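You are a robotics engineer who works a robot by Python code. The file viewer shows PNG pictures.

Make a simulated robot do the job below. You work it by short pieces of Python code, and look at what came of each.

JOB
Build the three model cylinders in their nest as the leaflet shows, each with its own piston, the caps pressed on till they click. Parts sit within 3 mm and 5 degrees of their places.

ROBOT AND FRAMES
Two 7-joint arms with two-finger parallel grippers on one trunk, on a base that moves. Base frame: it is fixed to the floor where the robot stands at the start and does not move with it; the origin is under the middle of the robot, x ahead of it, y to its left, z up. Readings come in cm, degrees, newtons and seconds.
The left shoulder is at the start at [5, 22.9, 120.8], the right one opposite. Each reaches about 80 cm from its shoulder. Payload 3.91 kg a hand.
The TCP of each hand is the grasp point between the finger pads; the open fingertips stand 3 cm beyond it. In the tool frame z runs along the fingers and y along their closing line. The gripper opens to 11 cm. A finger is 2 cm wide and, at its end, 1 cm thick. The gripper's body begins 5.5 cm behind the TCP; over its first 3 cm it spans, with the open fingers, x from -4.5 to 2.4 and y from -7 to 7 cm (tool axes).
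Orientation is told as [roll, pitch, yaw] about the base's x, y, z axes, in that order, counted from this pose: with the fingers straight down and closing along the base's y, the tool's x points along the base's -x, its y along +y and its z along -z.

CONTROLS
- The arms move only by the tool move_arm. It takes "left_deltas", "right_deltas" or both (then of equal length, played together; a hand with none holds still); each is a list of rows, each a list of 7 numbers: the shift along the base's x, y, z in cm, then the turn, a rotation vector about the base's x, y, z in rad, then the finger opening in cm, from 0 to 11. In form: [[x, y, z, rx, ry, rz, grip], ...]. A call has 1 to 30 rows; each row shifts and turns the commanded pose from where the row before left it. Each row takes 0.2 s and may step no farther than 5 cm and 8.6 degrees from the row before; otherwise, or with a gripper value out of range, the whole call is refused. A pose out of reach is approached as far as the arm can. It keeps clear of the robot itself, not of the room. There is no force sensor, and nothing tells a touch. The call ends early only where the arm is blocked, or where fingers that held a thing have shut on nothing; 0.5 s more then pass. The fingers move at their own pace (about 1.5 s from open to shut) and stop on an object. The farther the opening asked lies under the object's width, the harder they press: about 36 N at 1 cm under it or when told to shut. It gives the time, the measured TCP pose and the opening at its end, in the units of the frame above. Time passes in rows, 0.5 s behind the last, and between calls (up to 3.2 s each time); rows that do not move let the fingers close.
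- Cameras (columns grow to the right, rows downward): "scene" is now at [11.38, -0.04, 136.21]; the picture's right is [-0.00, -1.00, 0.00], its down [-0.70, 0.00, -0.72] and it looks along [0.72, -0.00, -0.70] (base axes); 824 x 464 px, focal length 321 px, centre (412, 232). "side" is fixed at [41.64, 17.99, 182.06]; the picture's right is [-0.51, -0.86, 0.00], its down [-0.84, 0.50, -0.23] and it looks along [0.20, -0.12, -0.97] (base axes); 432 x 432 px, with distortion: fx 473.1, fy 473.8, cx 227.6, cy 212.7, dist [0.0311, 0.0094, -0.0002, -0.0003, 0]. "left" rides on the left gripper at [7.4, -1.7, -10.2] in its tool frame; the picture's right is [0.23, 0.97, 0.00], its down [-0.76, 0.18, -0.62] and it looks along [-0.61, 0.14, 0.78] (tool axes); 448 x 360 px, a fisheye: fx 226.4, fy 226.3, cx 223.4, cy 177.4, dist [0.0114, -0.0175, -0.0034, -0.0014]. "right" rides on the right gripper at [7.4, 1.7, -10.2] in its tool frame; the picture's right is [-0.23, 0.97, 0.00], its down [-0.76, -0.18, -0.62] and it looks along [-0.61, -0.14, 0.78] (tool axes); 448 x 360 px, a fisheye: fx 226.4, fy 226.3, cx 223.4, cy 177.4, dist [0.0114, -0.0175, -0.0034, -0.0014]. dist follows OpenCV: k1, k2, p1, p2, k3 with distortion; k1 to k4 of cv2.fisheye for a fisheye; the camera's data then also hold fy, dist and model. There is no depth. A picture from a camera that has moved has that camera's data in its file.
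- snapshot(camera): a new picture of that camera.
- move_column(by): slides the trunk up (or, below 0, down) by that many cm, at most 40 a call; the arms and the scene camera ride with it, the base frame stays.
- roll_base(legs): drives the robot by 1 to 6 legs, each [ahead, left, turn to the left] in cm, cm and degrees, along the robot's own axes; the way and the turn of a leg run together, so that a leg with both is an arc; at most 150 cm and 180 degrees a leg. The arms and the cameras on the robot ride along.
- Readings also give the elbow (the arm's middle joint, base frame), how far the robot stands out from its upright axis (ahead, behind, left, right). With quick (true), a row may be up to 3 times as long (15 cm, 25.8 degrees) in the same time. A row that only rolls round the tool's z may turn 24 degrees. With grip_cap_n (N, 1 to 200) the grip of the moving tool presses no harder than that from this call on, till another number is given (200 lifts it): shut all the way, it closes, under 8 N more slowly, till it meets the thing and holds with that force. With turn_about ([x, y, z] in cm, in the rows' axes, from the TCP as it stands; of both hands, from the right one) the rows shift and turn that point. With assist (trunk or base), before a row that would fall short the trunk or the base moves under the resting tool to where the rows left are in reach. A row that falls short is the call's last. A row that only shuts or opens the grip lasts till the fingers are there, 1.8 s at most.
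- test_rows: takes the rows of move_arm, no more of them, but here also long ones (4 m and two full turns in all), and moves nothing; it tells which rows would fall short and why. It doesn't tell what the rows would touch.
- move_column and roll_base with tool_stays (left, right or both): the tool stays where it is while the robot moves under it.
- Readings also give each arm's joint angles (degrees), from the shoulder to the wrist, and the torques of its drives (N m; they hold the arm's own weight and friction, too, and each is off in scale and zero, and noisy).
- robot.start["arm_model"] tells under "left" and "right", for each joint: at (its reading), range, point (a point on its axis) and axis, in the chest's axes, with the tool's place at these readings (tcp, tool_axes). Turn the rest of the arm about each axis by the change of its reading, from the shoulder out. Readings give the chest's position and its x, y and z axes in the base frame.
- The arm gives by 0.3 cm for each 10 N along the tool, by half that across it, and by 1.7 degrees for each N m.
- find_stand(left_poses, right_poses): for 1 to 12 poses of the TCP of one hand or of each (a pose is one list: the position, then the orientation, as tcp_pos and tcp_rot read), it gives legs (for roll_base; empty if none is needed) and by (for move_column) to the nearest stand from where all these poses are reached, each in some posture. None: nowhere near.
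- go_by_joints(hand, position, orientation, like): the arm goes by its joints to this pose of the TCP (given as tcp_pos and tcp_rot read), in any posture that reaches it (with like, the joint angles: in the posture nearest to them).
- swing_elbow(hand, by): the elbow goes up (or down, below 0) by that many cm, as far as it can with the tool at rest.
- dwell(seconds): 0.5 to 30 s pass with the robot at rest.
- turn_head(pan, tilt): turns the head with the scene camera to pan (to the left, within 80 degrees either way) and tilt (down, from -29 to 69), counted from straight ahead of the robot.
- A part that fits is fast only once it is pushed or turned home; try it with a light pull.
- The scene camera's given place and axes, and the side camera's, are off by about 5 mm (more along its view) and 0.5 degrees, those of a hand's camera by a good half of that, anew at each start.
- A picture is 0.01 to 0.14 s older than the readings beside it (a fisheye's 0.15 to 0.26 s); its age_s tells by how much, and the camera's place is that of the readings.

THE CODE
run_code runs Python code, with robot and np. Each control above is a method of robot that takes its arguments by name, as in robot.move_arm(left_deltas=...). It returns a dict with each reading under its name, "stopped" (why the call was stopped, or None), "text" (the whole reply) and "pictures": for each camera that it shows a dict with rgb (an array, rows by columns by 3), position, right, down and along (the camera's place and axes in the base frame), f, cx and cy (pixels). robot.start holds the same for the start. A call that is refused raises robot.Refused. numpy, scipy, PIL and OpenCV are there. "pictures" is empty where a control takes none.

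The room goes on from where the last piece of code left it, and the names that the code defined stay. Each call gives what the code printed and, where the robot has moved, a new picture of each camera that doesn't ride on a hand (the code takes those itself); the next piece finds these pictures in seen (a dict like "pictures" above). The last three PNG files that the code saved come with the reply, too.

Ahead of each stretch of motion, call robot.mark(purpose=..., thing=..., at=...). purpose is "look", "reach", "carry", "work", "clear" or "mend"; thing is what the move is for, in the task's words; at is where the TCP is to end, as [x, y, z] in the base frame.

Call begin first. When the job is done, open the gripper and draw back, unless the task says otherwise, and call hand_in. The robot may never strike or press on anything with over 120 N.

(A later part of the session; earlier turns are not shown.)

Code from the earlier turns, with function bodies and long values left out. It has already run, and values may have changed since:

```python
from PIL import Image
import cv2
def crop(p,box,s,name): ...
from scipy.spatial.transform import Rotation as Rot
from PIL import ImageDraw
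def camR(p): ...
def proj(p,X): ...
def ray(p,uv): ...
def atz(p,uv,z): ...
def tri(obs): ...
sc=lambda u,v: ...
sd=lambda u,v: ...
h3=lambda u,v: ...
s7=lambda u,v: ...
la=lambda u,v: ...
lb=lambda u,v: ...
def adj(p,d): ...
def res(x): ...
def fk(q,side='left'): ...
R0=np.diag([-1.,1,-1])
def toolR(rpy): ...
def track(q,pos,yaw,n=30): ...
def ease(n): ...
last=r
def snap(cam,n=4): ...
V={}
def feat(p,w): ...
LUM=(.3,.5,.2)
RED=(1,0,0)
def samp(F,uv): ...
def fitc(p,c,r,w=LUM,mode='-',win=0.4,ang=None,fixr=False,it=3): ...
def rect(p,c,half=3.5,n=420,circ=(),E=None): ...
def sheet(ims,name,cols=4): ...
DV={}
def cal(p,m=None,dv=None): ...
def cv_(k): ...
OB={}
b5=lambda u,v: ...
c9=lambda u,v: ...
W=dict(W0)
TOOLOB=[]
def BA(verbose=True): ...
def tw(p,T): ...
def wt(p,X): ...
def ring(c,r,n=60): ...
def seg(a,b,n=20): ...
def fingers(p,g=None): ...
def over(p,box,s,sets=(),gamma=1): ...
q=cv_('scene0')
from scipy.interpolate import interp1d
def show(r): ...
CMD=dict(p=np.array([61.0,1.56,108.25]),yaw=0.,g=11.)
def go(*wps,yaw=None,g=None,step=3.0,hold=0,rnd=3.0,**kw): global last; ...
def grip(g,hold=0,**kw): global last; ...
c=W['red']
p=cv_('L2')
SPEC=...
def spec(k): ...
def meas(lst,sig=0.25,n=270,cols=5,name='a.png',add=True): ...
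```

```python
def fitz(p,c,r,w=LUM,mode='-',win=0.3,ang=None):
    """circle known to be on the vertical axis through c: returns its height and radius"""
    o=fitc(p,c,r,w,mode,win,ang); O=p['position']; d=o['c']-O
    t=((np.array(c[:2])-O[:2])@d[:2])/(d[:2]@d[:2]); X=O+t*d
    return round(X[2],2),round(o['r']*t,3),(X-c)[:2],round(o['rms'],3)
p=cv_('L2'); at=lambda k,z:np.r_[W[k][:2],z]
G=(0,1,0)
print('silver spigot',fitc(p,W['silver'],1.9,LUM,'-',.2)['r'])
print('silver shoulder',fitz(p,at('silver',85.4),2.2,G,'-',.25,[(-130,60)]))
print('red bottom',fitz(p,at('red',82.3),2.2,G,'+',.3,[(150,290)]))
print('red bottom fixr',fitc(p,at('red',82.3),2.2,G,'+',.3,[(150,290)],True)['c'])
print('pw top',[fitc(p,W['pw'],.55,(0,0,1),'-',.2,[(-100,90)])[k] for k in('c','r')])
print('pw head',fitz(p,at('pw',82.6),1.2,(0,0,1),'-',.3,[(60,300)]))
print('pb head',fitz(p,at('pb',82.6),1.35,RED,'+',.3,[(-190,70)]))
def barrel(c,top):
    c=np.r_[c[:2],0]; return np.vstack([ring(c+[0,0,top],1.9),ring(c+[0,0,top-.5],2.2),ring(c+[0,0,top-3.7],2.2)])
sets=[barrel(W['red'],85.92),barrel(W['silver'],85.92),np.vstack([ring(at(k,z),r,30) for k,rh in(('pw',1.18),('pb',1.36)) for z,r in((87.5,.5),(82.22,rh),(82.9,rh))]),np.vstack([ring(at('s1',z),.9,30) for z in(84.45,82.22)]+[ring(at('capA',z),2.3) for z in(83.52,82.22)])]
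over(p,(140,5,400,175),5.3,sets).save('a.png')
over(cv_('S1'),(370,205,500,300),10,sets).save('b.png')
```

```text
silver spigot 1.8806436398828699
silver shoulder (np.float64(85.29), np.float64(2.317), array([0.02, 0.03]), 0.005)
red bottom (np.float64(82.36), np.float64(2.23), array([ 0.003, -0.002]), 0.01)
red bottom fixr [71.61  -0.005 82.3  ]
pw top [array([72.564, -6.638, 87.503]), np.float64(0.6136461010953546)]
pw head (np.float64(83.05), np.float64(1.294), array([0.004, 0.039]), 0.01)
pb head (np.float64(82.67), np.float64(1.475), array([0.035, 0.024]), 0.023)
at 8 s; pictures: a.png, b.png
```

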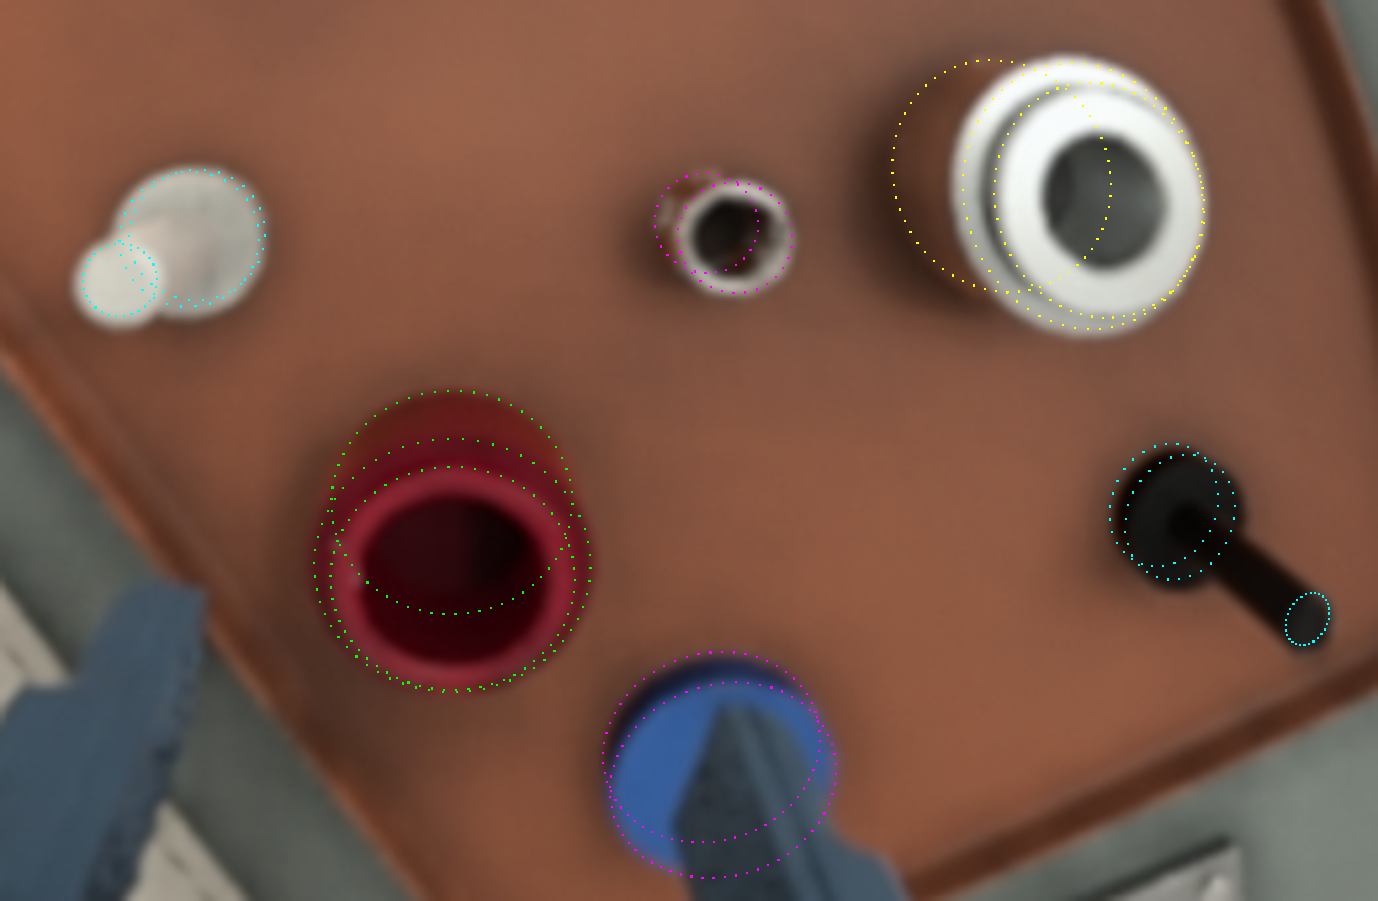

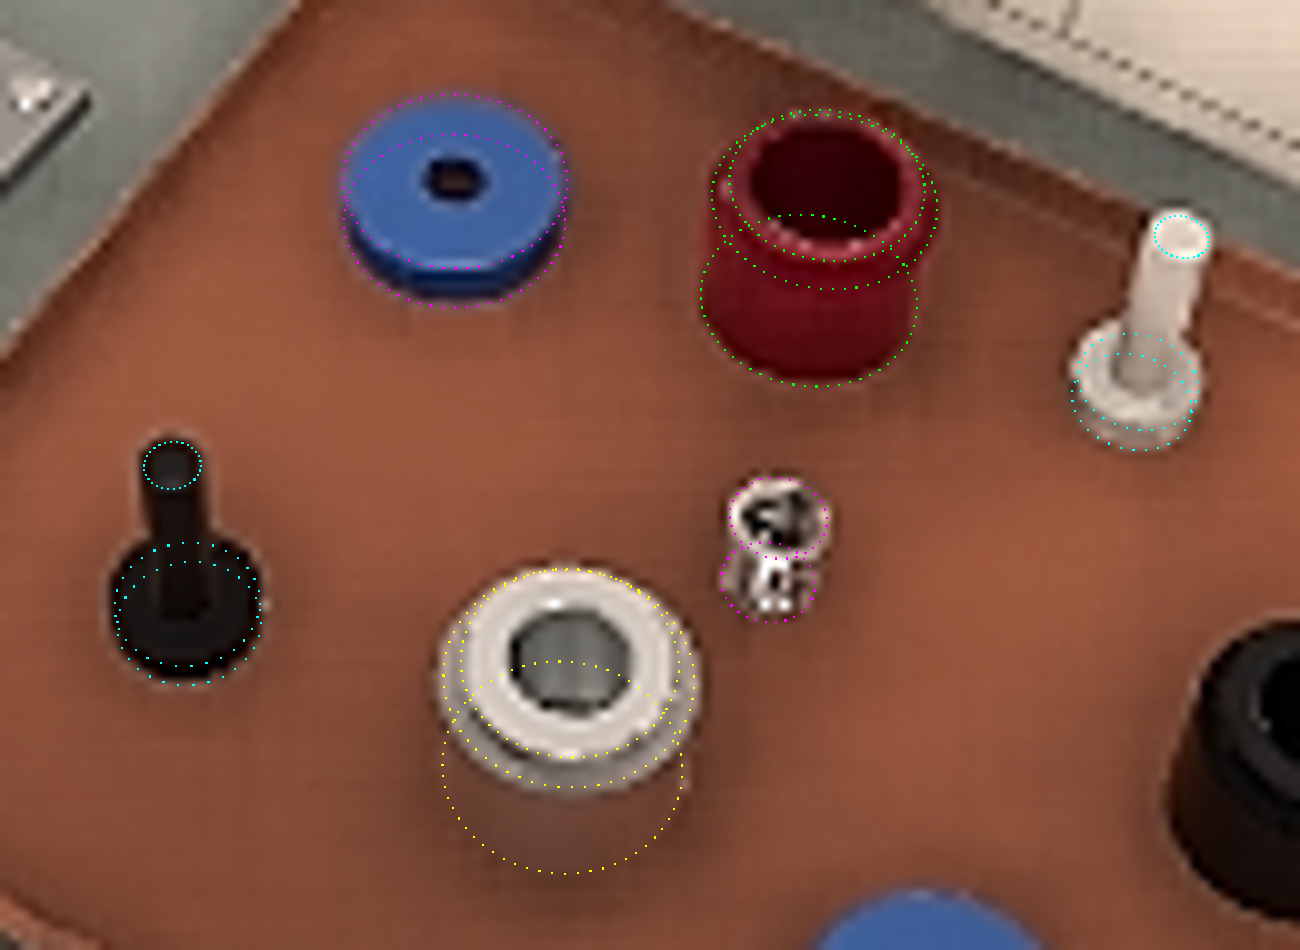

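```python
go([71.6,0.06,86.72],step=1.5)
V['L3']=snap('left')
grip(3.0,grip_cap_n=25)
V['L4']=snap('left')
meas([('L3','red'),('L3','silver'),('L3','s1'),('L4','red')],name='b.png',add=False)
for v in('L3','L4'):
    p=cv_(v); o=fitc(p,W['red'],1.46,RED,'+',.3); print(v,'in tool',wt(p,o['c']))
over(p,(0,0,448,260),3,[barrel(W['red'],85.92),fingers(p)]).save('a.png')
```

```text
t 9.2 stop None tcp [71.62, 0.0, 86.71] [0.0, 0.1, 44.8] grip 6.24 | cmd [71.6   0.06 86.72] 
   q [67.1, 36.5, -85.0, 89.9, -108.3, 81.3, -81.2] tq [12.1, 1.28, 4.48, 1.89, -0.02, 0.21, -0.11] elb [52.73, 22.95, 111.08] chest z 120.85
t 10.4 stop None tcp [71.62, -0.01, 86.71] [0.0, 0.1, 44.8] grip 4.46 | cmd [71.6   0.06 86.72] 
   q [67.0, 36.5, -85.0, 90.0, -108.4, 81.2, -81.2] tq [12.28, 1.96, 4.46, 1.84, 0.04, 0.23, -0.12] elb [52.73, 22.95, 111.08] chest z 120.85
L3 red [71.588 -0.111 85.923] d [-0.03  -0.124] r 1.468 0.01
L3 silver [59.764 -0.893 85.923] d [ 0.112 -0.096] r 1.069 0.01
L3 s1 [65.108 -2.398 84.448] d [ 0.006 -0.1  ] r 0.788 0.011
L4 red [71.642  0.052 85.923] d [0.024 0.04 ] r 1.501 0.013
L3 in tool [ 0.099 -0.056  0.787]
L4 in tool [-0.061  0.029  0.787]
at 10 s; pictures: scene, side, b.png, a.png
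```

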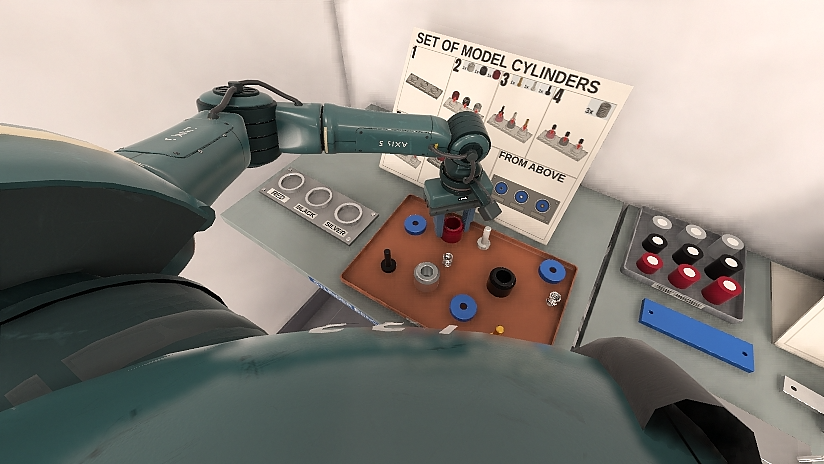

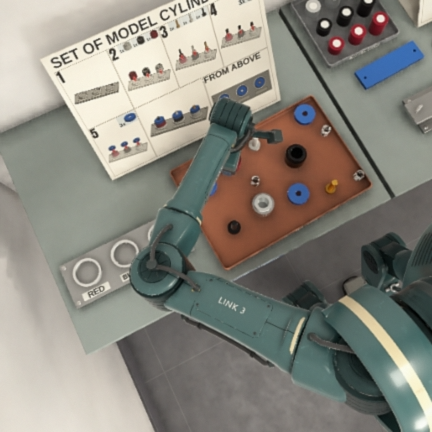

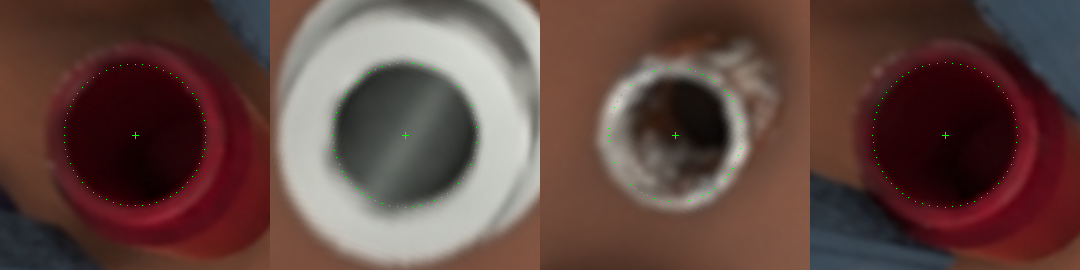

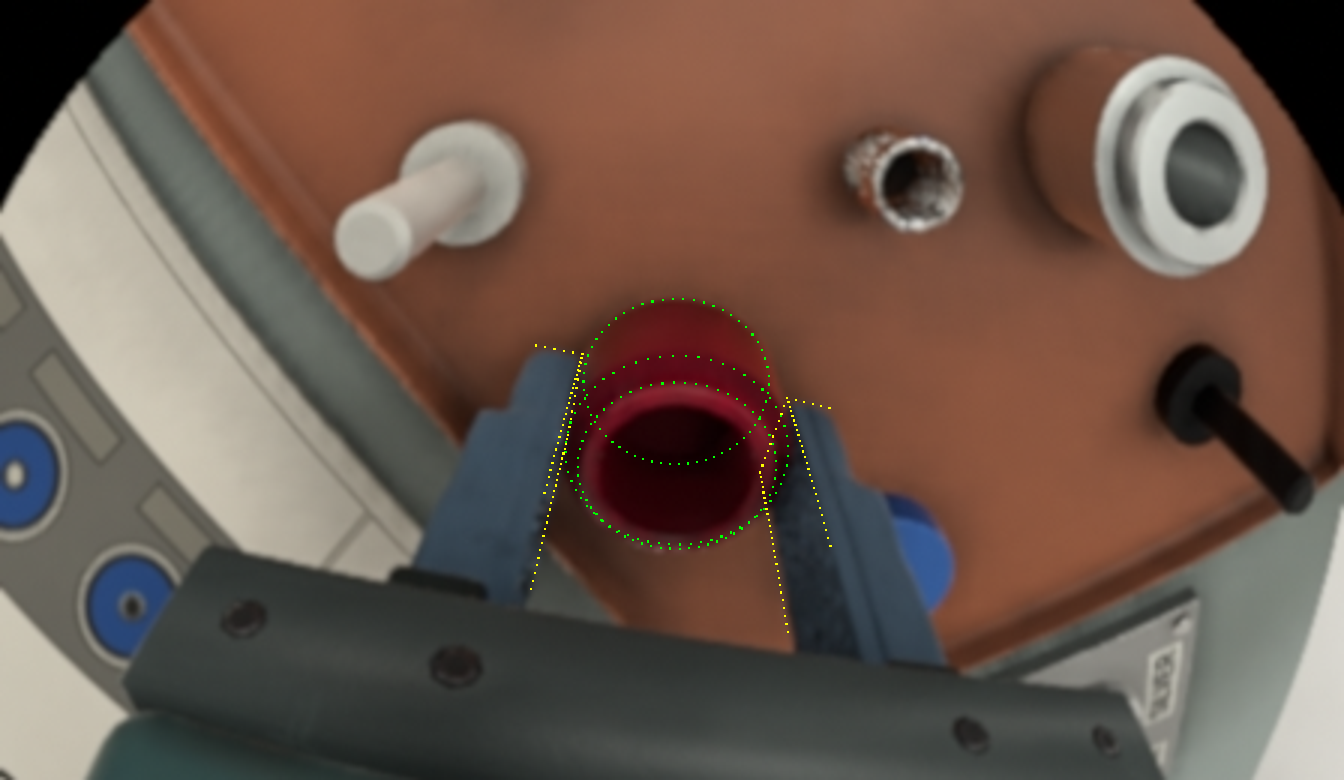

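```python
meas([('L4','silver'),('L4','s1')],name='b.png')
p=cv_('L4'); o=fitc(p,W['pw'],.56,(0,0,1),'-',.2,[(-110,80)]); print(o['c']-W['pw'],o['r']); OB[('L4','pw')]=(o['uv'],0.3)
o=fitc(cv_('L2'),W['pw'],.56,(0,0,1),'-',.2,[(-110,80)]); OB[('L2','pw')]=(o['uv'],0.3)
OB[('L4','pb')]=(np.array(h3(1299,495)),0.5); OB[('L4','bolt2')]=(np.array(h3(1182,620)),0.6)
BA(False)
c=W['nR']; print(c)
robot.mark(purpose='carry',thing='red barrel',at=[c[0],c[1],87.1])
go(CMD['p']+[0,0,6],[c[0],c[1],92.7],[c[0],c[1],90.0],hold=1)
```

```text
L4 silver [59.536 -0.742 85.923] d [-0.116  0.055] r 1.095 0.01
L4 s1 [65.028 -2.282 84.448] d [-0.074  0.016] r 0.802 0.01
[ 0.063 -0.002  0.   ] 0.6181901848118967
cost 56.07977628624166 263
left mount [ 0.075  0.165  0.458 -0.088 -0.288 -0.073] [0.042 0.043 0.072 0.117 0.092 0.107]
[66.103 37.653 83.673]
t 14.0 stop None tcp [66.22, 37.7, 89.96] [0.0, 0.2, 44.8] grip 4.46 | cmd [66.103 37.653 90.   ] 
   q [62.5, 76.0, -77.5, 76.2, -92.9, 74.7, -135.4] tq [8.39, 7.23, 4.28, 0.42, -0.12, 0.16, -0.09] elb [37.15, 35.6, 117.14] chest z 120.85
at 14 s; pictures: scene, side, b.png
```

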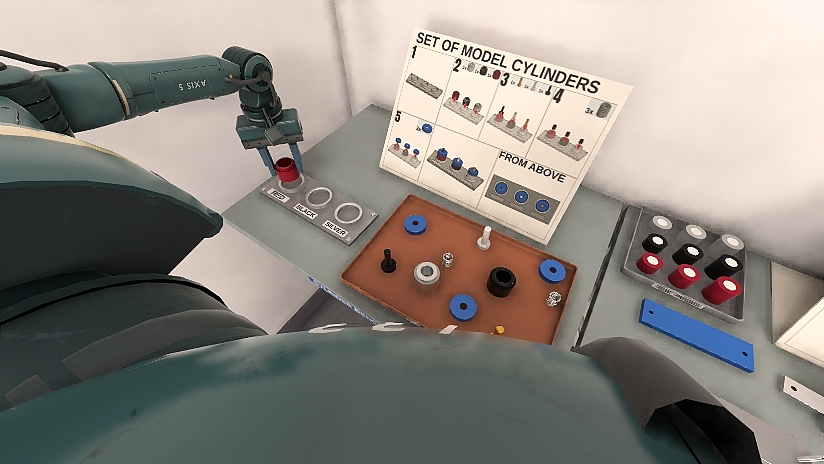

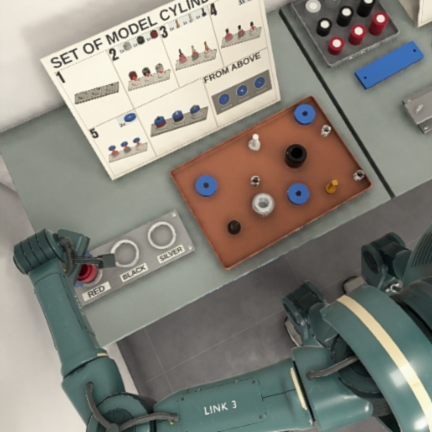

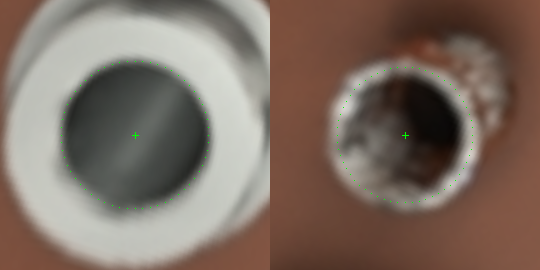

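```python
V['L5']=snap('left'); p=cv_('L5')
over(p,(0,0,448,260),3,[barrel(p['tcp'],p['tcp'][2]-.79),np.vstack([ring(W[k],r) for k in('nR','nB','nS') for r in(2.38,2.95)])]).save('a.png')
sheet([rect(p,W[k],3.5,450) for k in('nR','nB','nS')],'b.png')
```

```text
at 14 s; pictures: a.png, b.png
```

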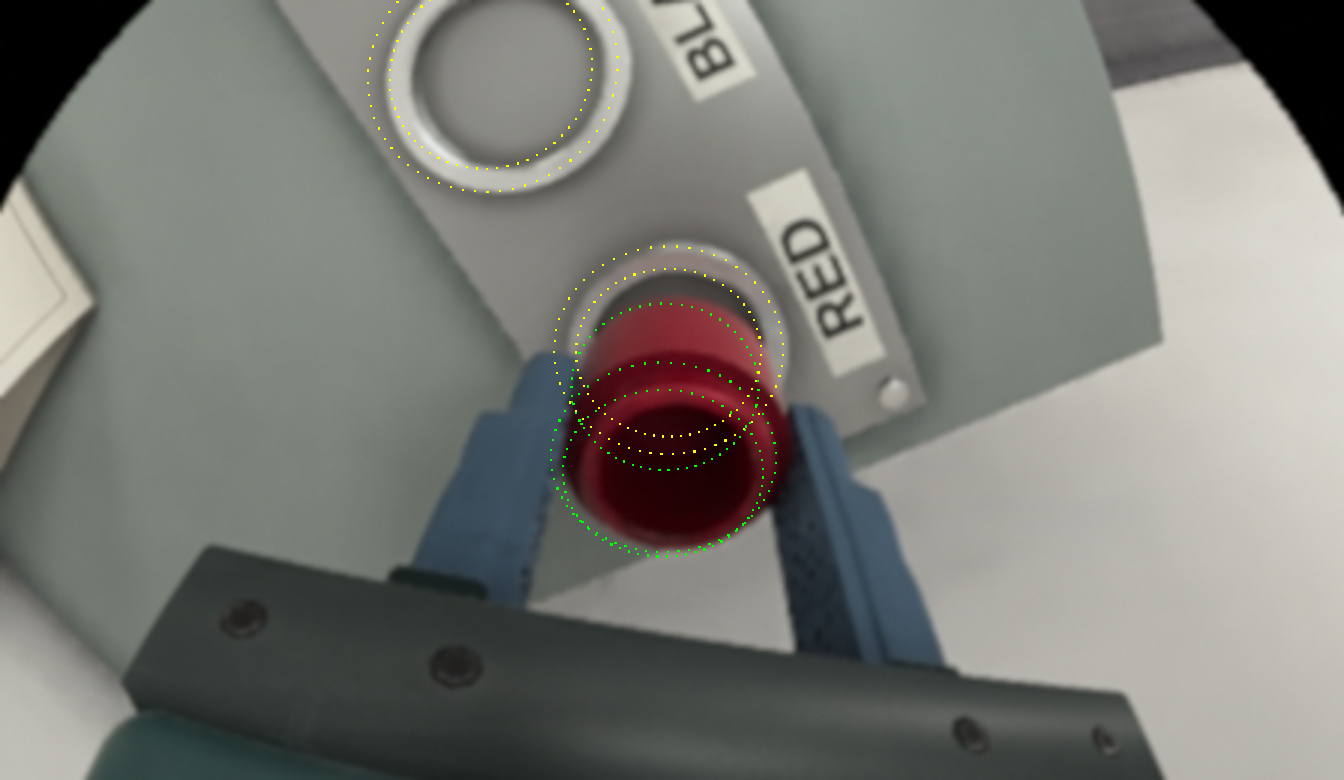

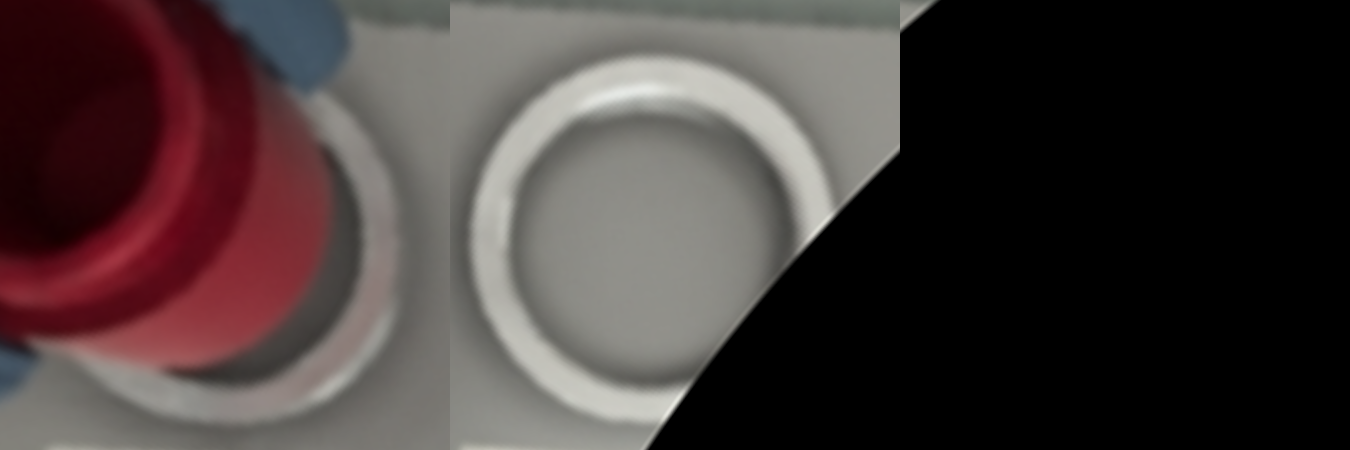

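```python
for v in ['left0','L1','L2','L3','L4','L5']:
    p=V[v]; Rc=camR(p)@toolR(p['rot'])
    if v=='left0': Rc0=Rc
    print(v,p['position'],wt(p,p['position']),np.degrees(Rot.from_matrix(Rc.T@Rc0).as_rotvec()),p['age_s'])
for i in range(3):
    q=robot.snapshot(camera='left')['pictures']['left']; print(q['position'],q['right'],q['along'],q['age_s'])
print(last['pictures'].keys())
for k,q in last['pictures'].items(): print(k,q['position'],q['along'])
def shift(a,b,box):
    x0,y0,x1,y1=box; A=feat(a,LUM)[y0:y1,x0:x1].astype(np.float32); B=feat(b,LUM)[y0:y1,x0:x1].astype(np.float32)
    M=np.eye(2,3,dtype=np.float32); return cv2.findTransformECC(A,B,M,cv2.MOTION_TRANSLATION)[1][:,2]
print('L3->L4',shift(V['L3'],V['L4'],(100,30,190,100)),shift(V['L3'],V['L4'],(340,10,420,95)))
print('L4->L5 barrel',shift(V['L4'],V['L5'],(195,128,257,180)),'body',shift(V['L4'],V['L5'],(135,205,170,240)))
```

```text
left0 [ 30.14  16.59 118.42] [  7.112  -1.92  -10.222] [0. 0. 0.] 0.199
L1 [ 53.68  -0.27 118.4 ] [  7.342  -1.82  -10.153] [ 0.051  0.099 -0.138] 0.183
L2 [ 67.67  -6.56 103.57] [  7.259  -1.816 -10.15 ] [-0.024  0.159 -0.065] 0.204
L3 [67.75 -6.48 96.99] [  7.33   -1.871 -10.267] [-0.111  0.009 -0.162] 0.209
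L4 [67.73 -6.49 96.99] [  7.344  -1.857 -10.267] [-0.087 -0.01  -0.158] 0.18
L5 [ 62.09  31.31 100.05] [  7.468  -1.624 -10.064] [-0.1   -0.039 -0.107] 0.193
[ 62.09  31.31 100.05] [-0.848  0.531  0.002] [ 0.329  0.527 -0.784] 0.193
[ 62.09  31.31 100.05] [-0.848  0.531  0.002] [ 0.329  0.527 -0.784] 0.193
[ 62.09  31.31 100.05] [-0.848  0.531  0.002] [ 0.329  0.527 -0.784] 0.193
dict_keys([])
L3->L4 [-0.745  1.443] [2.856 1.477]
L4->L5 barrel [-0.054 -0.731] body [-0.434 -0.056]
at 14 s; pictures: none, as the robot has not moved
```

```python
LV=['left0','L1','L2','L4','L5']
TC=np.mean([wt(V[v],V[v]['position']) for v in LV],0)
RC=Rot.from_matrix([camR(V[v])@toolR(V[v]['rot']) for v in LV]).mean().as_matrix()
def tie(p,cmd=None):
    if 'raw' not in p: p['raw']=(p['position'].copy(),camR(p),p['tcp'].copy(),p['rot'].copy())
    pos,C,t,ro=p['raw']
    Rm=Rot.from_matrix([RC.T@C,toolR(ro)][0].T if False else [C.T@RC,toolR(ro)]).mean([1,1.5]).as_matrix()
    t2=pos-Rm@TC; t=0.8*t+0.2*t2
    p['tcp']=t; p['rot']=Rot.from_matrix(Rm@R0.T).as_euler('xyz',degrees=True)
    p['position']=t+Rm@TC; p['right'],p['down'],p['along']=RC@Rm.T
    return p
for v in LV+['L3']: tie(V[v]); print(v,V[v]['tcp'],V[v]['rot'])
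_cal=cal
def cal(p,m=None,dv=None):
    q=_cal(p,m,dv)
    if dv is not None and p['cam']=='left' and m is None:
        q['tcp']=p['tcp']+dv[:3]
        q['rot']=Rot.from_matrix(Rot.from_rotvec(np.radians(dv[3:])).as_matrix()@toolR(p['rot'])@R0.T).as_euler('xyz',degrees=True)
    return q
def shot(name):
    V[name]=tie(snap('left')); V[name]['cmd']=CMD['p'].copy(); return cv_(name)
p=cv_('L5'); ims=[]
for k,ang in(('nR',[(150,300)]),('nB',[(-80,180)])):
    o=fitc(p,W[k]+[-.15,.15,0],2.9,LUM,'-',.3,ang); print(k,o['c'],o['r'],o['rms']); ims.append(rect(p,o['c'],3.5,330,[(o['c'],o['r'])]))
    if k=='nB': rB=o['r']; OB[('L5',k)]=(o['uv'],0.25)
    o=fitc(p,W[k]+[-.15,.15,0],2.35,LUM,'+',.3,ang); print(k,'inner',o['c'],o['r'],o['rms']); ims.append(rect(p,o['c'],3.5,330,[(o['c'],o['r'])]))
o=fitc(p,W['nR']+[-.15,.15,0],rB,LUM,'-',.3,[(150,300)],True); print(o['c']); OB[('L5','nR')]=(o['uv'],0.3)
# outer edges are free of the chamfer's bias: use them for the earlier views too
for v in('L1','S1','side0'):
    for k in('nR','nB','nS'):
        q=cv_(v); o=fitc(q,W[k],2.95,LUM,'-',.3); print(v,k,o['c'],round(o['r'],3),o['uv']-OB[(v,k)][0]); OB[(v,k)]=(o['uv'],0.2)
for k in('nR','nB'): OB[('right0',k)]=(OB[('right0',k)][0],0.6)
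OB[('L5','bolt3')]=(np.array(h3(893,393)),0.7); OB[('L5','tabFL')]=(np.array(h3(1164,341)),0.7); OB[('L5','lfBL')]=(np.array(h3(96,301)),1.0)
sheet(ims,'b.png'); BA()
for v in LV: print(v,DV[v])
```

```text
left0 [ 37.309  18.486 108.221] [-0.013 -0.117 -0.037]
L1 [ 61.032   1.547 108.255] [-0.033 -0.077  0.018]
L2 [71.537 -0.146 93.415] [-0.003  0.047 44.889]
L4 [71.621 -0.021 86.73 ] [ 0.022  0.079 44.826]
L5 [66.171 37.705 89.94 ] [ 0.027  0.168 44.805]
L3 [71.624 -0.011 86.73 ] [ 0.032  0.087 44.827]
nR [65.834 37.474 83.673] 2.6430648698298023 0.024173516251860372
nR inner [66.068 37.74  83.673] 2.257833007398126 0.009445513532055028
nB [65.548 29.483 83.681] 2.857023416082857 0.005738102358281871
nB inner [65.51  29.496 83.681] 2.2748351821932062 0.008905295243744504
[66.035 37.664 83.673]
L1 nR [66.225 37.771 83.673] 2.962 [-0.001  0.118]
L1 nB [65.668 29.308 83.681] 2.939 [0.026 0.179]
L1 nS [65.11  20.844 83.68 ] 2.927 [-0.038  0.124]
S1 nR [66.13  37.723 83.673] 2.9 [-0.236 -0.419]
S1 nB [65.584 29.243 83.681] 2.887 [-0.127 -0.013]
S1 nS [65.045 20.794 83.68 ] 2.892 [-0.124  0.037]
side0 nR [66.136 37.68  83.673] 2.907 [-0.097 -0.018]
side0 nB [65.592 29.22  83.681] 2.901 [-0.115 -0.07 ]
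side0 nS [65.046 20.769 83.68 ] 2.897 [-0.037 -0.058]
cost 58.970887857145506 273
left mount [ 0.099  0.127  0.429  0.007 -0.414 -0.227] [0.04  0.041 0.072 0.102 0.081 0.08 ]
scene [-0.197  0.331  0.426 -0.517  0.097 -0.246]
side [-0.245  0.333  0.422  0.062 -0.132  0.041]
left [ 0.099  0.127  0.429  0.007 -0.414 -0.227]
right [ 0.398  0.255 -0.238 -0.082  0.254 -0.136]
black [ 65.392 -12.81   85.871] [0.063 0.058 0.081]
bolt1 [67.873 16.474 82.669] [0.112 0.088 0.194]
bolt2 [59.795 16.983 82.694] [0.056 0.065 0.1  ]
bolt3 [61.508 42.208 82.587] [0.072 0.104 0.16 ]
capA [69.762  7.25  83.438] [0.06  0.048 0.094]
capB [58.003 -8.923 83.446] [0.059 0.051 0.094]
capC [ 72.929 -20.196  83.444] [0.079 0.072 0.095]
lfBL [81.62  24.232 82.009] [0.164 0.089 0.206]
lfTL [ 96.775  23.237 108.109] [0.197 0.108 0.194]
nB [65.588 29.343 83.405] [0.049 0.05  0.09 ]
nR [66.085 37.734 83.418] [0.054 0.063 0.092]
nS [65.02  20.826 83.419] [0.051 0.05  0.09 ]
pb [58.734  6.749 87.459] [0.053 0.056 0.081]
pw [72.559 -6.712 87.46 ] [0.054 0.047 0.085]
py [ 55.482 -15.526  87.461] [0.074 0.068 0.084]
red [71.605 -0.032 85.869] [0.05  0.045 0.08 ]
s1 [65.061 -2.366 84.425] [0.047 0.044 0.093]
s2 [ 67.029 -21.807  84.423] [0.088 0.084 0.096]
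s3 [ 54.735 -22.249  84.423] [0.09  0.104 0.096]
silver [59.616 -0.848 85.871] [0.049 0.043 0.077]
tabFL [51.786 45.458 81.776] [0.076 0.098 0.137]
trayBL [76.356 12.469 83.197] [0.078 0.075 0.098]
trayBR [ 75.977 -23.992  83.199] [0.113 0.099 0.099]
trayFL [51.983 12.804 83.199] [0.064 0.063 0.097]
trayFR [ 51.404 -23.421  83.195] [0.104 0.105 0.099]
  out left0 trayFL [-0.461  1.691]
left0 [ 0.002 -0.006  0.018 -0.013 -0.012 -0.009]
L1 [-0.014  0.035 -0.03   0.009  0.038  0.009]
L2 [-0.001 -0.015  0.012 -0.003 -0.005 -0.016]
L4 [ 0.02  -0.021 -0.031  0.017 -0.014  0.01 ]
L5 [-0.006 -0.     0.03  -0.008 -0.006  0.002]
at 14 s; pictures: b.png
```

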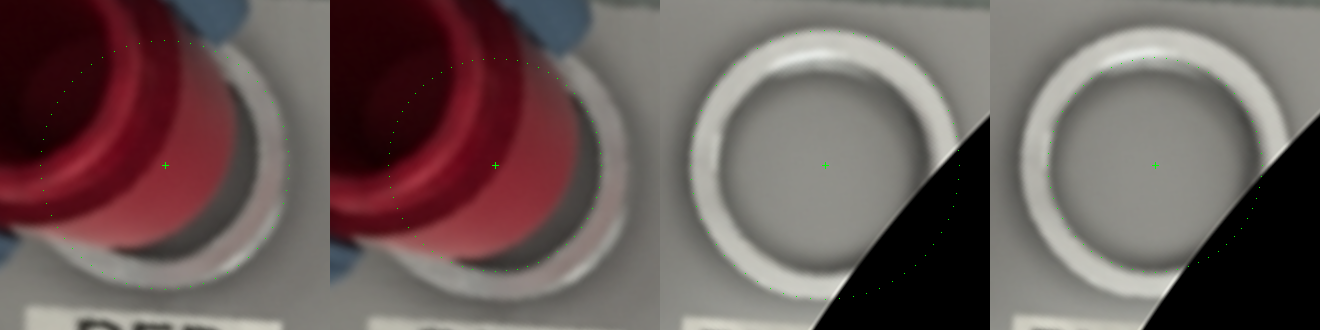

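```python
p4=cv_('L4'); p=cv_('L5')
print('floor',fitz(cv_('L2'),at('red',82.3),2.23,G,'+',.3,[(150,290)]))
htop=p4['tcp'][2]-W['red'][2]; print('top below tcp',htop,'tcp',p['tcp'])
o=fitc(p,p['tcp']-[0,0,htop],1.5,RED,'+',.3); print('top',o['c'],o['r'],wt(p,o['c']))
o4=fitc(p4,p4['tcp']-[0,0,htop],1.5,RED,'+',.3); print('top at pick',wt(p4,o4['c']),o4['r'])
o2=fitc(p,p['tcp']-[0,0,htop+3.6],2.24,(1,-1,0),'-',.3,[(165,290)],True); print('foot',o2['c'],wt(p,o2['c']),o2['rms'])
o3=fitc(p,W['nR'],2.31,LUM,'+',.25,[(165,290)],True); print('ring in',o3['c'])
o5=fitc(p,W['nR'],2.9,LUM,'-',.25,[(150,295)],True); print('ring out',o5['c'])
over(p,(160,60,300,200),7,[np.vstack([ring(o['c'],o['r']),ring(o2['c'],2.24)]),np.vstack([ring(W['nR'],r) for r in(2.31,2.9)]),fingers(p)]).save('a.png')
```

```text
floor (np.float64(82.26), np.float64(2.229), array([ 0.014, -0.009]), 0.01)
top below tcp 0.8293481960822788 tcp [66.165 37.704 89.97 ]
top [66.133 37.7   89.141] 1.4893211177958834 [0.023 0.02  0.829]
top at pick [0.02  0.028 0.829] 1.4895206403759778
foot [66.112 37.679 85.541] [0.042 0.018 4.429] 0.01255042903335668
ring in [66.114 37.779 83.418]
ring out [66.102 37.783 83.418]
at 14 s; pictures: a.png
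```

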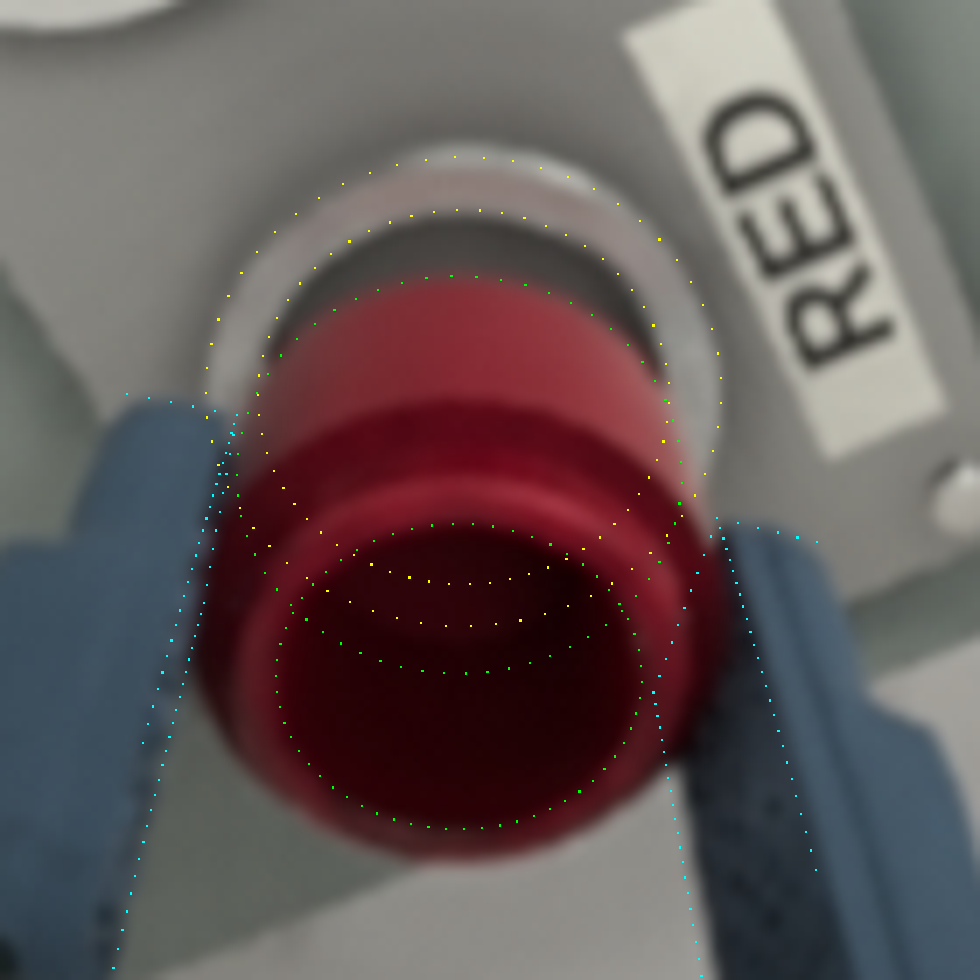

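```python
zs=[]
for a,b,c in [((885,357),(150,288),(184,884)),((836,378),(198,251),(167,855)),((806,169),(312,386),(283,832)),((748,193),(358,346),(270,807))]:
    X,e=tri([(cv_('L5'),h3(*a)),(cv_('S1'),c9(*b)),(cv_('side0'),sd(*c))]); print(X,np.ravel(e)); zs.append(X[2])
ZP=float(np.mean(zs)); print('plate',ZP); assert 82.3<ZP<82.9
dz=ZP-85.541
go(CMD['p']+[-.02,.07,-1.5],CMD['p']+[-.02,.07,dz],step=0.6,hold=1)
p=shot('L6')
o=fitc(p,p['tcp']-[0,0,htop],1.5,RED,'+',.3); print('top',o['c'],o['r'],wt(p,o['c']))
over(p,(130,40,330,200),6,[ring(o['c'],o['r']),np.vstack([ring(W['nR'],r) for r in(2.31,2.9)])]).save('a.png')
```

```text
[61.204 40.864 82.677] [ 0.239 -1.653  0.058 -0.132 -0.618  0.014]
[62.845 40.904 82.571] [-0.546 -0.263  0.106 -0.214  0.028  0.423]
[60.882 35.258 82.448] [-0.832 -0.077 -0.082 -0.107  0.077  0.272]
[62.426 35.185 82.455] [ 0.316  0.564 -0.006  0.013  0.217 -0.122]
plate 82.5378499483012
t 15.6 stop None tcp [66.15, 37.75, 87.07] [0.0, 0.0, 44.9] grip 4.46 | cmd [66.083 37.723 86.997] 
   q [62.5, 74.2, -81.9, 73.5, -91.9, 70.2, -136.1] tq [7.65, 4.77, 3.65, 1.19, 0.57, 0.16, -0.14] elb [37.99, 35.36, 116.32] chest z 120.8
top [66.08  37.766 86.251] 1.4950462195003118 [0.025 0.024 0.829]
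at 16 s; pictures: scene, side, a.png
```

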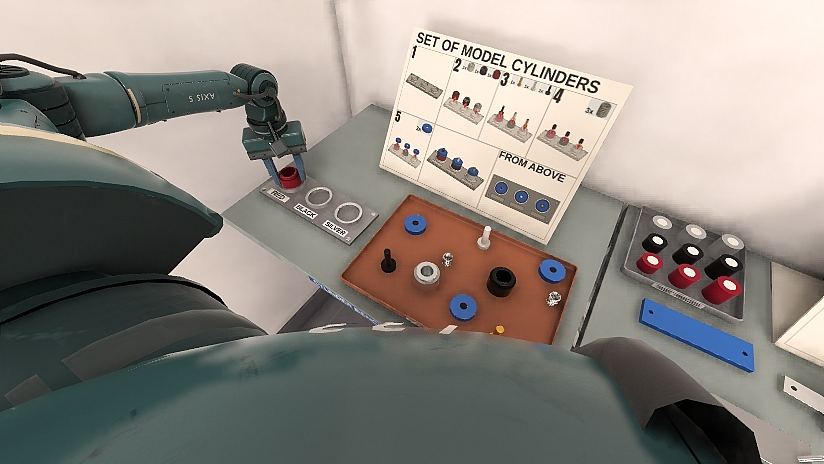

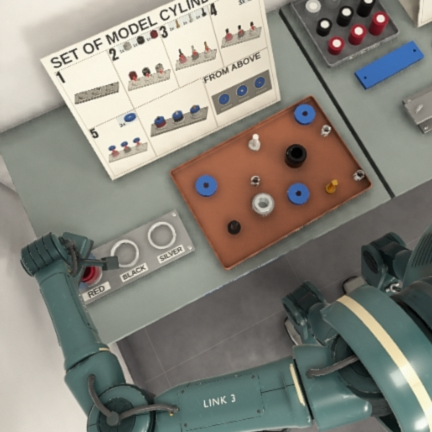

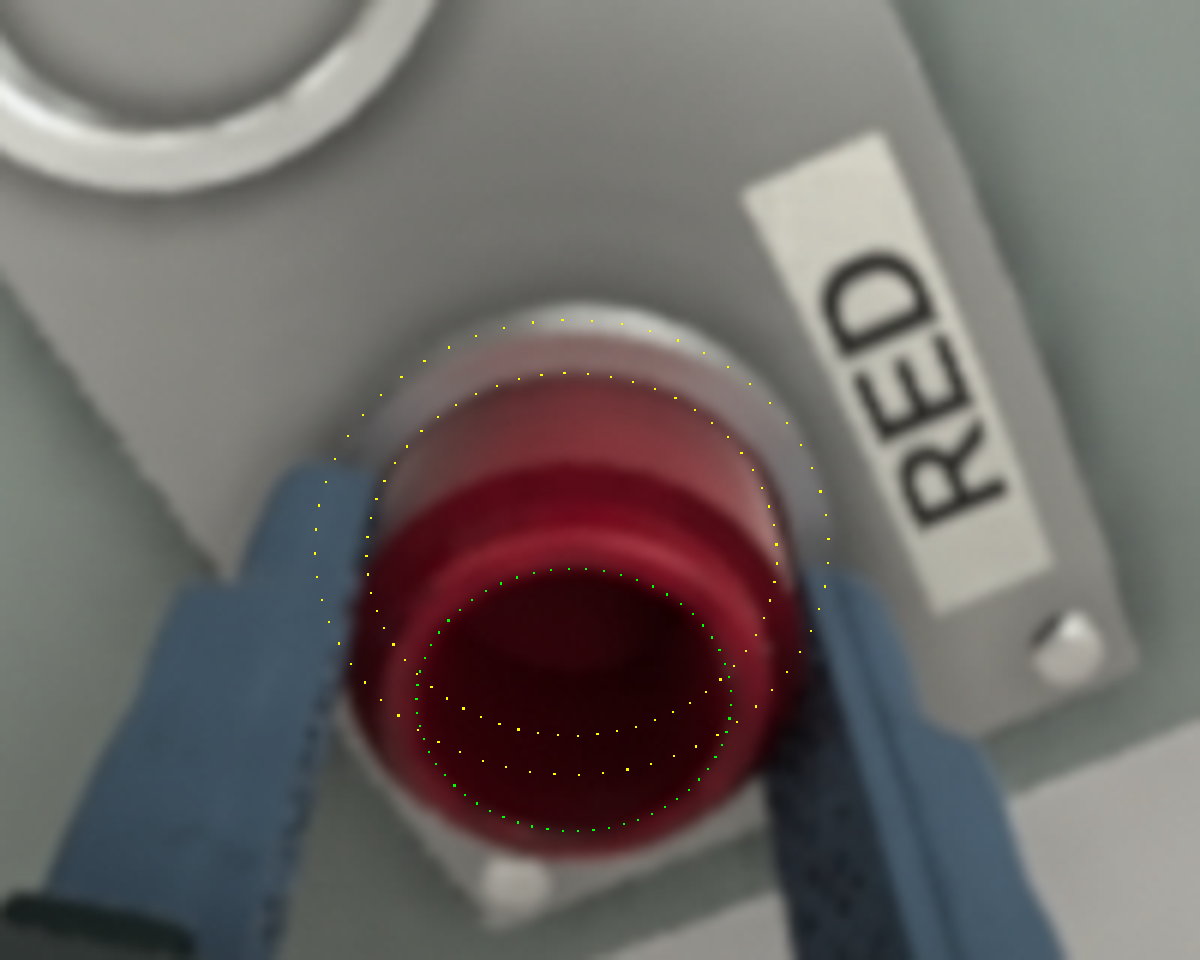

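```python
shot('L6b'); PL={'red':CMD['p'].copy()}
robot.mark(purpose='clear',thing='red barrel',at=list(CMD['p']+[0,0,7]))
grip(6.2)
p=shot('L7')
for v in('L6b','L7'):
    q=cv_(v); o=fitc(q,q['tcp']-[0,0,htop],1.5,RED,'+',.3); print(v,'top',o['c'],o['r'],wt(q,o['c']))
c=W['black']
robot.mark(purpose='reach',thing='black barrel',at=[c[0],c[1],86.7])
go(CMD['p']+[0,0,7],[c[0],c[1],94],[c[0],c[1],90.5],hold=1)
```

```text
t 16.3 stop None tcp [66.14, 37.69, 86.82] [0.1, 0.0, 44.9] grip 6.25 | cmd [66.083 37.723 86.997] 
   q [62.3, 74.1, -82.0, 73.5, -91.9, 70.0, -136.0] tq [8.69, 6.81, 4.37, 0.44, 0.06, 0.26, -0.14] elb [37.9, 35.03, 116.37] chest z 120.8
L6b top [66.082 37.767 86.251] 1.4937440443620926 [0.023 0.023 0.829]
L7 top [66.094 37.969 86.015] 1.5238979556776429 [-0.173  0.224  0.83 ]
t 20.9 stop None tcp [65.48, -12.89, 90.39] [0.1, 0.0, 44.9] grip 6.25 | cmd [ 65.392 -12.81   90.5  ] 
   q [69.7, 22.1, -86.4, 98.6, -109.1, 88.8, -59.0] tq [12.18, 0.3, 4.93, 2.06, 0.05, 0.14, -0.11] elb [56.62, 15.84, 110.51] chest z 120.79
at 21 s; pictures: scene, side
```

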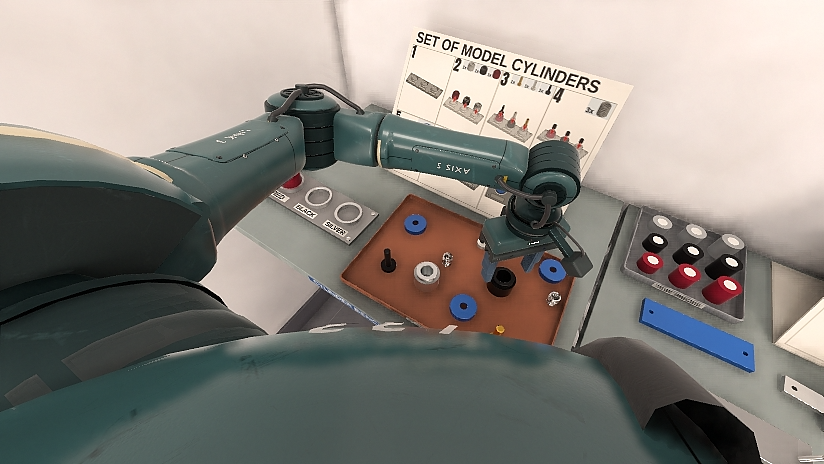

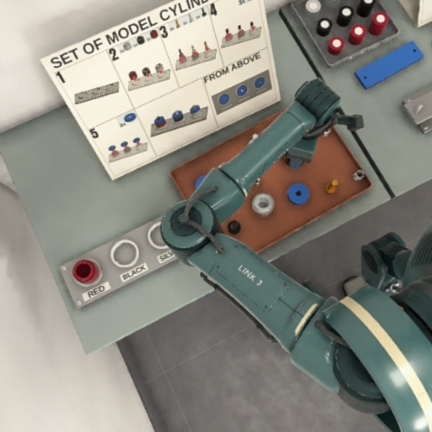

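```python
p=shot('L8')
meas([('L8','black'),('L8','capB')],name='b.png')
def allrings(ks): return np.vstack([ring(W[k],{'red':1.49,'black':1.29,'silver':1.1}.get(k) or {'c':.6,'p':.56,'s':.9,'n':2.9}[k[0]],40) for k in ks])
over(p,(0,0,448,260),3,[allrings(['black','silver','capB','capC','capA','s1','s2','s3','pw','pb','py'])]).save('a.png')
```

```text
L8 black [ 65.444 -12.817  85.871] d [ 0.052 -0.006] r 1.292 0.012
L8 capB [58.077 -8.936 83.446] d [ 0.075 -0.014] r 0.592 0.007
at 21 s; pictures: b.png, a.png
```

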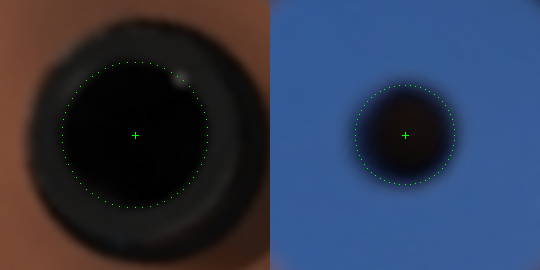

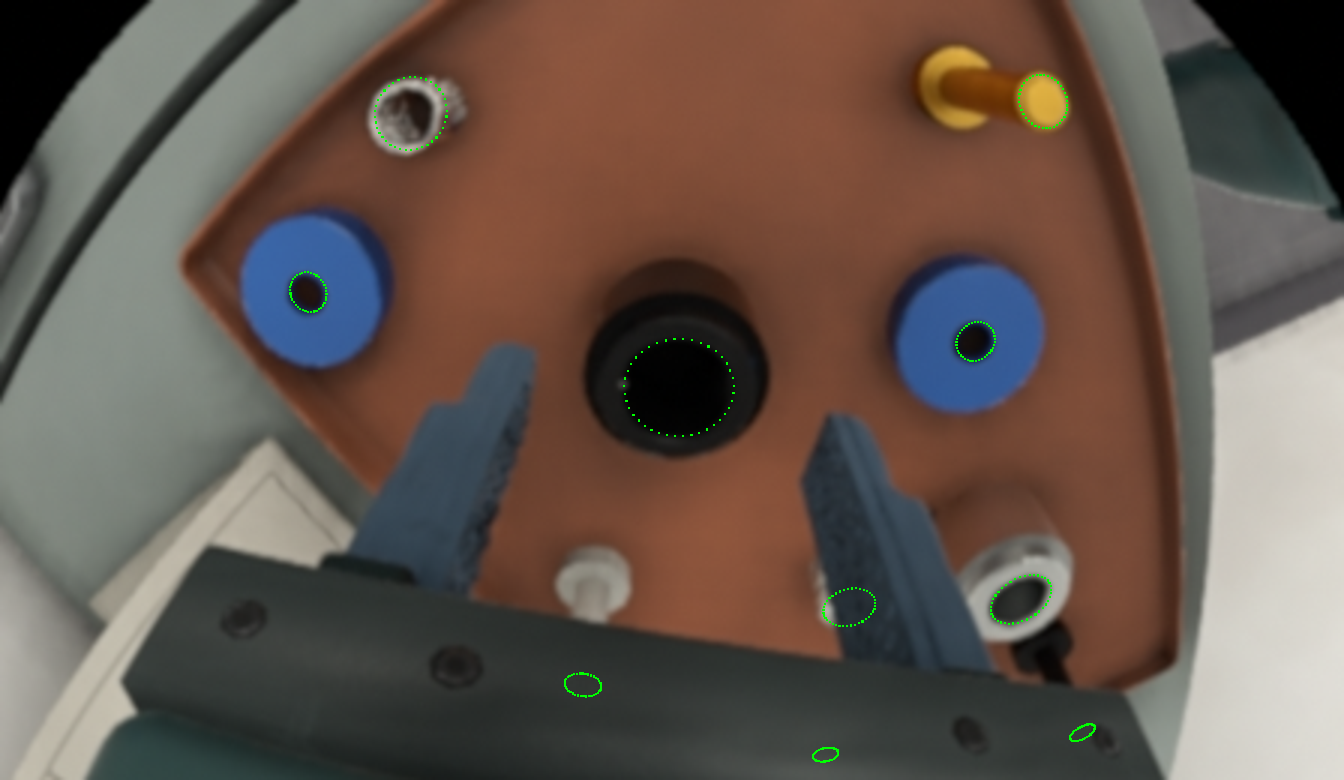

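```python
meas([('L8','capC'),('L8','silver'),('L8','s2')],name='b.png')
o=fitc(p,W['py'],.56,(0,1,0),'-',.2); print('py',o['c'],o['r']); OB[('L8','py')]=(o['uv'],0.3)
OB[('L8','trayBR')]=(np.array(h3(181,265)),0.7)
BA(False)
def aim(v,target):
    """command that puts the TCP at target, by the offset seen in view v"""
    return V[v]['cmd']+np.array(target,float)-cv_(v)['tcp']
c=W['black']; t=aim('L8',c+[0,0,.83]); print(c,t)
go(t,step=1.0)
grip(3.0)
p=shot('L9'); o=fitc(p,c,1.29,LUM,'+',.3); print('held',wt(p,o['c']),o['r']); htop=wt(p,o['c'])[2]
assert 4.3<last['left_grip_width']<4.6
c=W['nB']
robot.mark(purpose='carry',thing='black barrel',at=[c[0],c[1],87.1])
go(CMD['p']+[0,0,8],[c[0],c[1],94.5],[c[0]-.04,c[1],89.5],hold=1)
```

```text
L8 capC [ 73.027 -20.188  83.444] d [0.098 0.008] r 0.595 0.006
L8 silver [59.725 -0.849 85.871] d [ 0.109 -0.001] r 1.038 0.014
L8 s2 [ 67.154 -21.825  84.423] d [ 0.125 -0.018] r 0.811 0.01
py [ 55.509 -15.531  87.461] 0.5993136421577396
cost 61.907231091419405 287
left mount [ 0.094  0.118  0.442 -0.03  -0.393 -0.255] [0.038 0.039 0.071 0.093 0.076 0.071]
  out left0 trayFL [-0.504  1.685]
[ 65.413 -12.808  85.87 ] [ 65.39  -12.745  86.823]
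t 22.0 stop None tcp [65.34, -12.78, 86.76] [0.1, 0.0, 44.9] grip 6.25 | cmd [ 65.39  -12.745  86.823] 
   q [66.7, 21.4, -88.8, 95.8, -112.3, 85.1, -60.1] tq [11.59, -0.58, 4.62, 1.85, -0.08, 0.08, -0.16] elb [56.01, 15.45, 109.0] chest z 120.78
t 22.9 stop None tcp [65.34, -12.78, 86.75] [0.1, 0.0, 44.9] grip 4.52 | cmd [ 65.39  -12.745  86.823] 
   q [66.7, 21.4, -88.8, 95.8, -112.3, 85.1, -60.1] tq [11.74, -0.26, 4.4, 2.13, 0.0, 0.2, -0.11] elb [56.01, 15.45, 109.0] chest z 120.78
held [-0.117  0.008  0.917] 1.293216615956526
t 26.9 stop None tcp [65.73, 29.22, 89.45] [0.1, 0.0, 44.9] grip 4.52 | cmd [65.558 29.35  89.5  ] 
   q [62.8, 75.3, -79.3, 91.5, -97.3, 74.6, -118.7] tq [8.22, 5.34, 4.57, 0.69, -0.06, 0.2, -0.08] elb [37.53, 35.38, 116.42] chest z 120.79
at 27 s; pictures: scene, side, b.png
```

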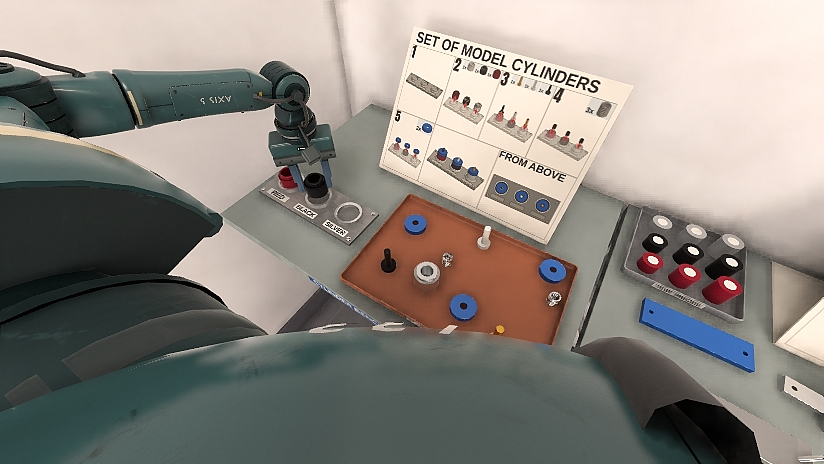

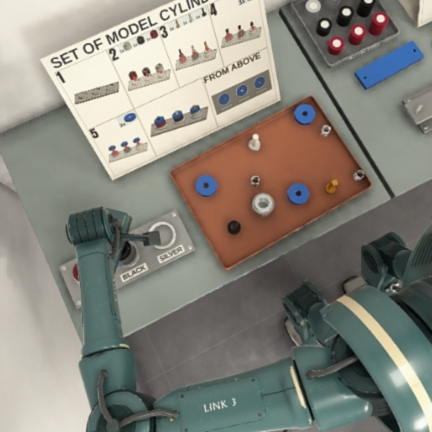

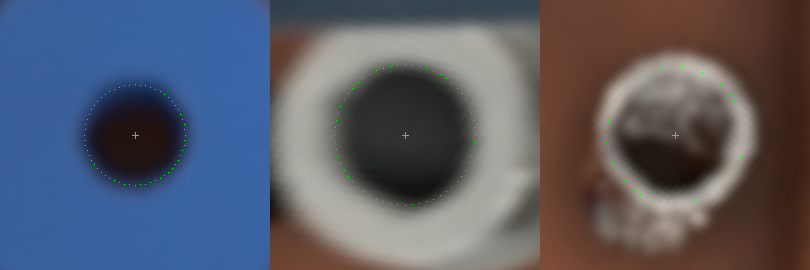

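```python
p=shot('L10')
o=fitc(p,p['tcp']-[0,0,htop],1.29,LUM,'+',.3); print('top',o['c'],o['r'],wt(p,o['c']))
o3=fitc(p,W['nB'],2.31,LUM,'+',.2,[(185,270)],True); print('ring in',o3['c'])
o5=fitc(p,W['nS'],2.9,LUM,'-',.25,[(-80,175)]); print('nS out',o5['c'],o5['r'],W['nS']); OB[('L10','nS')]=(o5['uv'],.25)
print(W['nB'])
over(p,(100,0,330,200),5.5,[np.vstack([ring(o['c'],o['r']),ring(o['c']-[0,0,3.6],2.24)]),np.vstack([ring(W[k],r) for r in(2.31,2.9) for k in('nB','nS')])]).save('a.png')
```

```text
top [65.761 29.322 88.53 ] 1.3201213839166346 [-0.111  0.044  0.917]
ring in [65.538 29.144 83.4  ]
nS out [65.025 20.797 83.415] 2.8833576589626153 [65.036 20.83  83.415]
[65.598 29.35  83.4  ]
at 27 s; pictures: a.png
```

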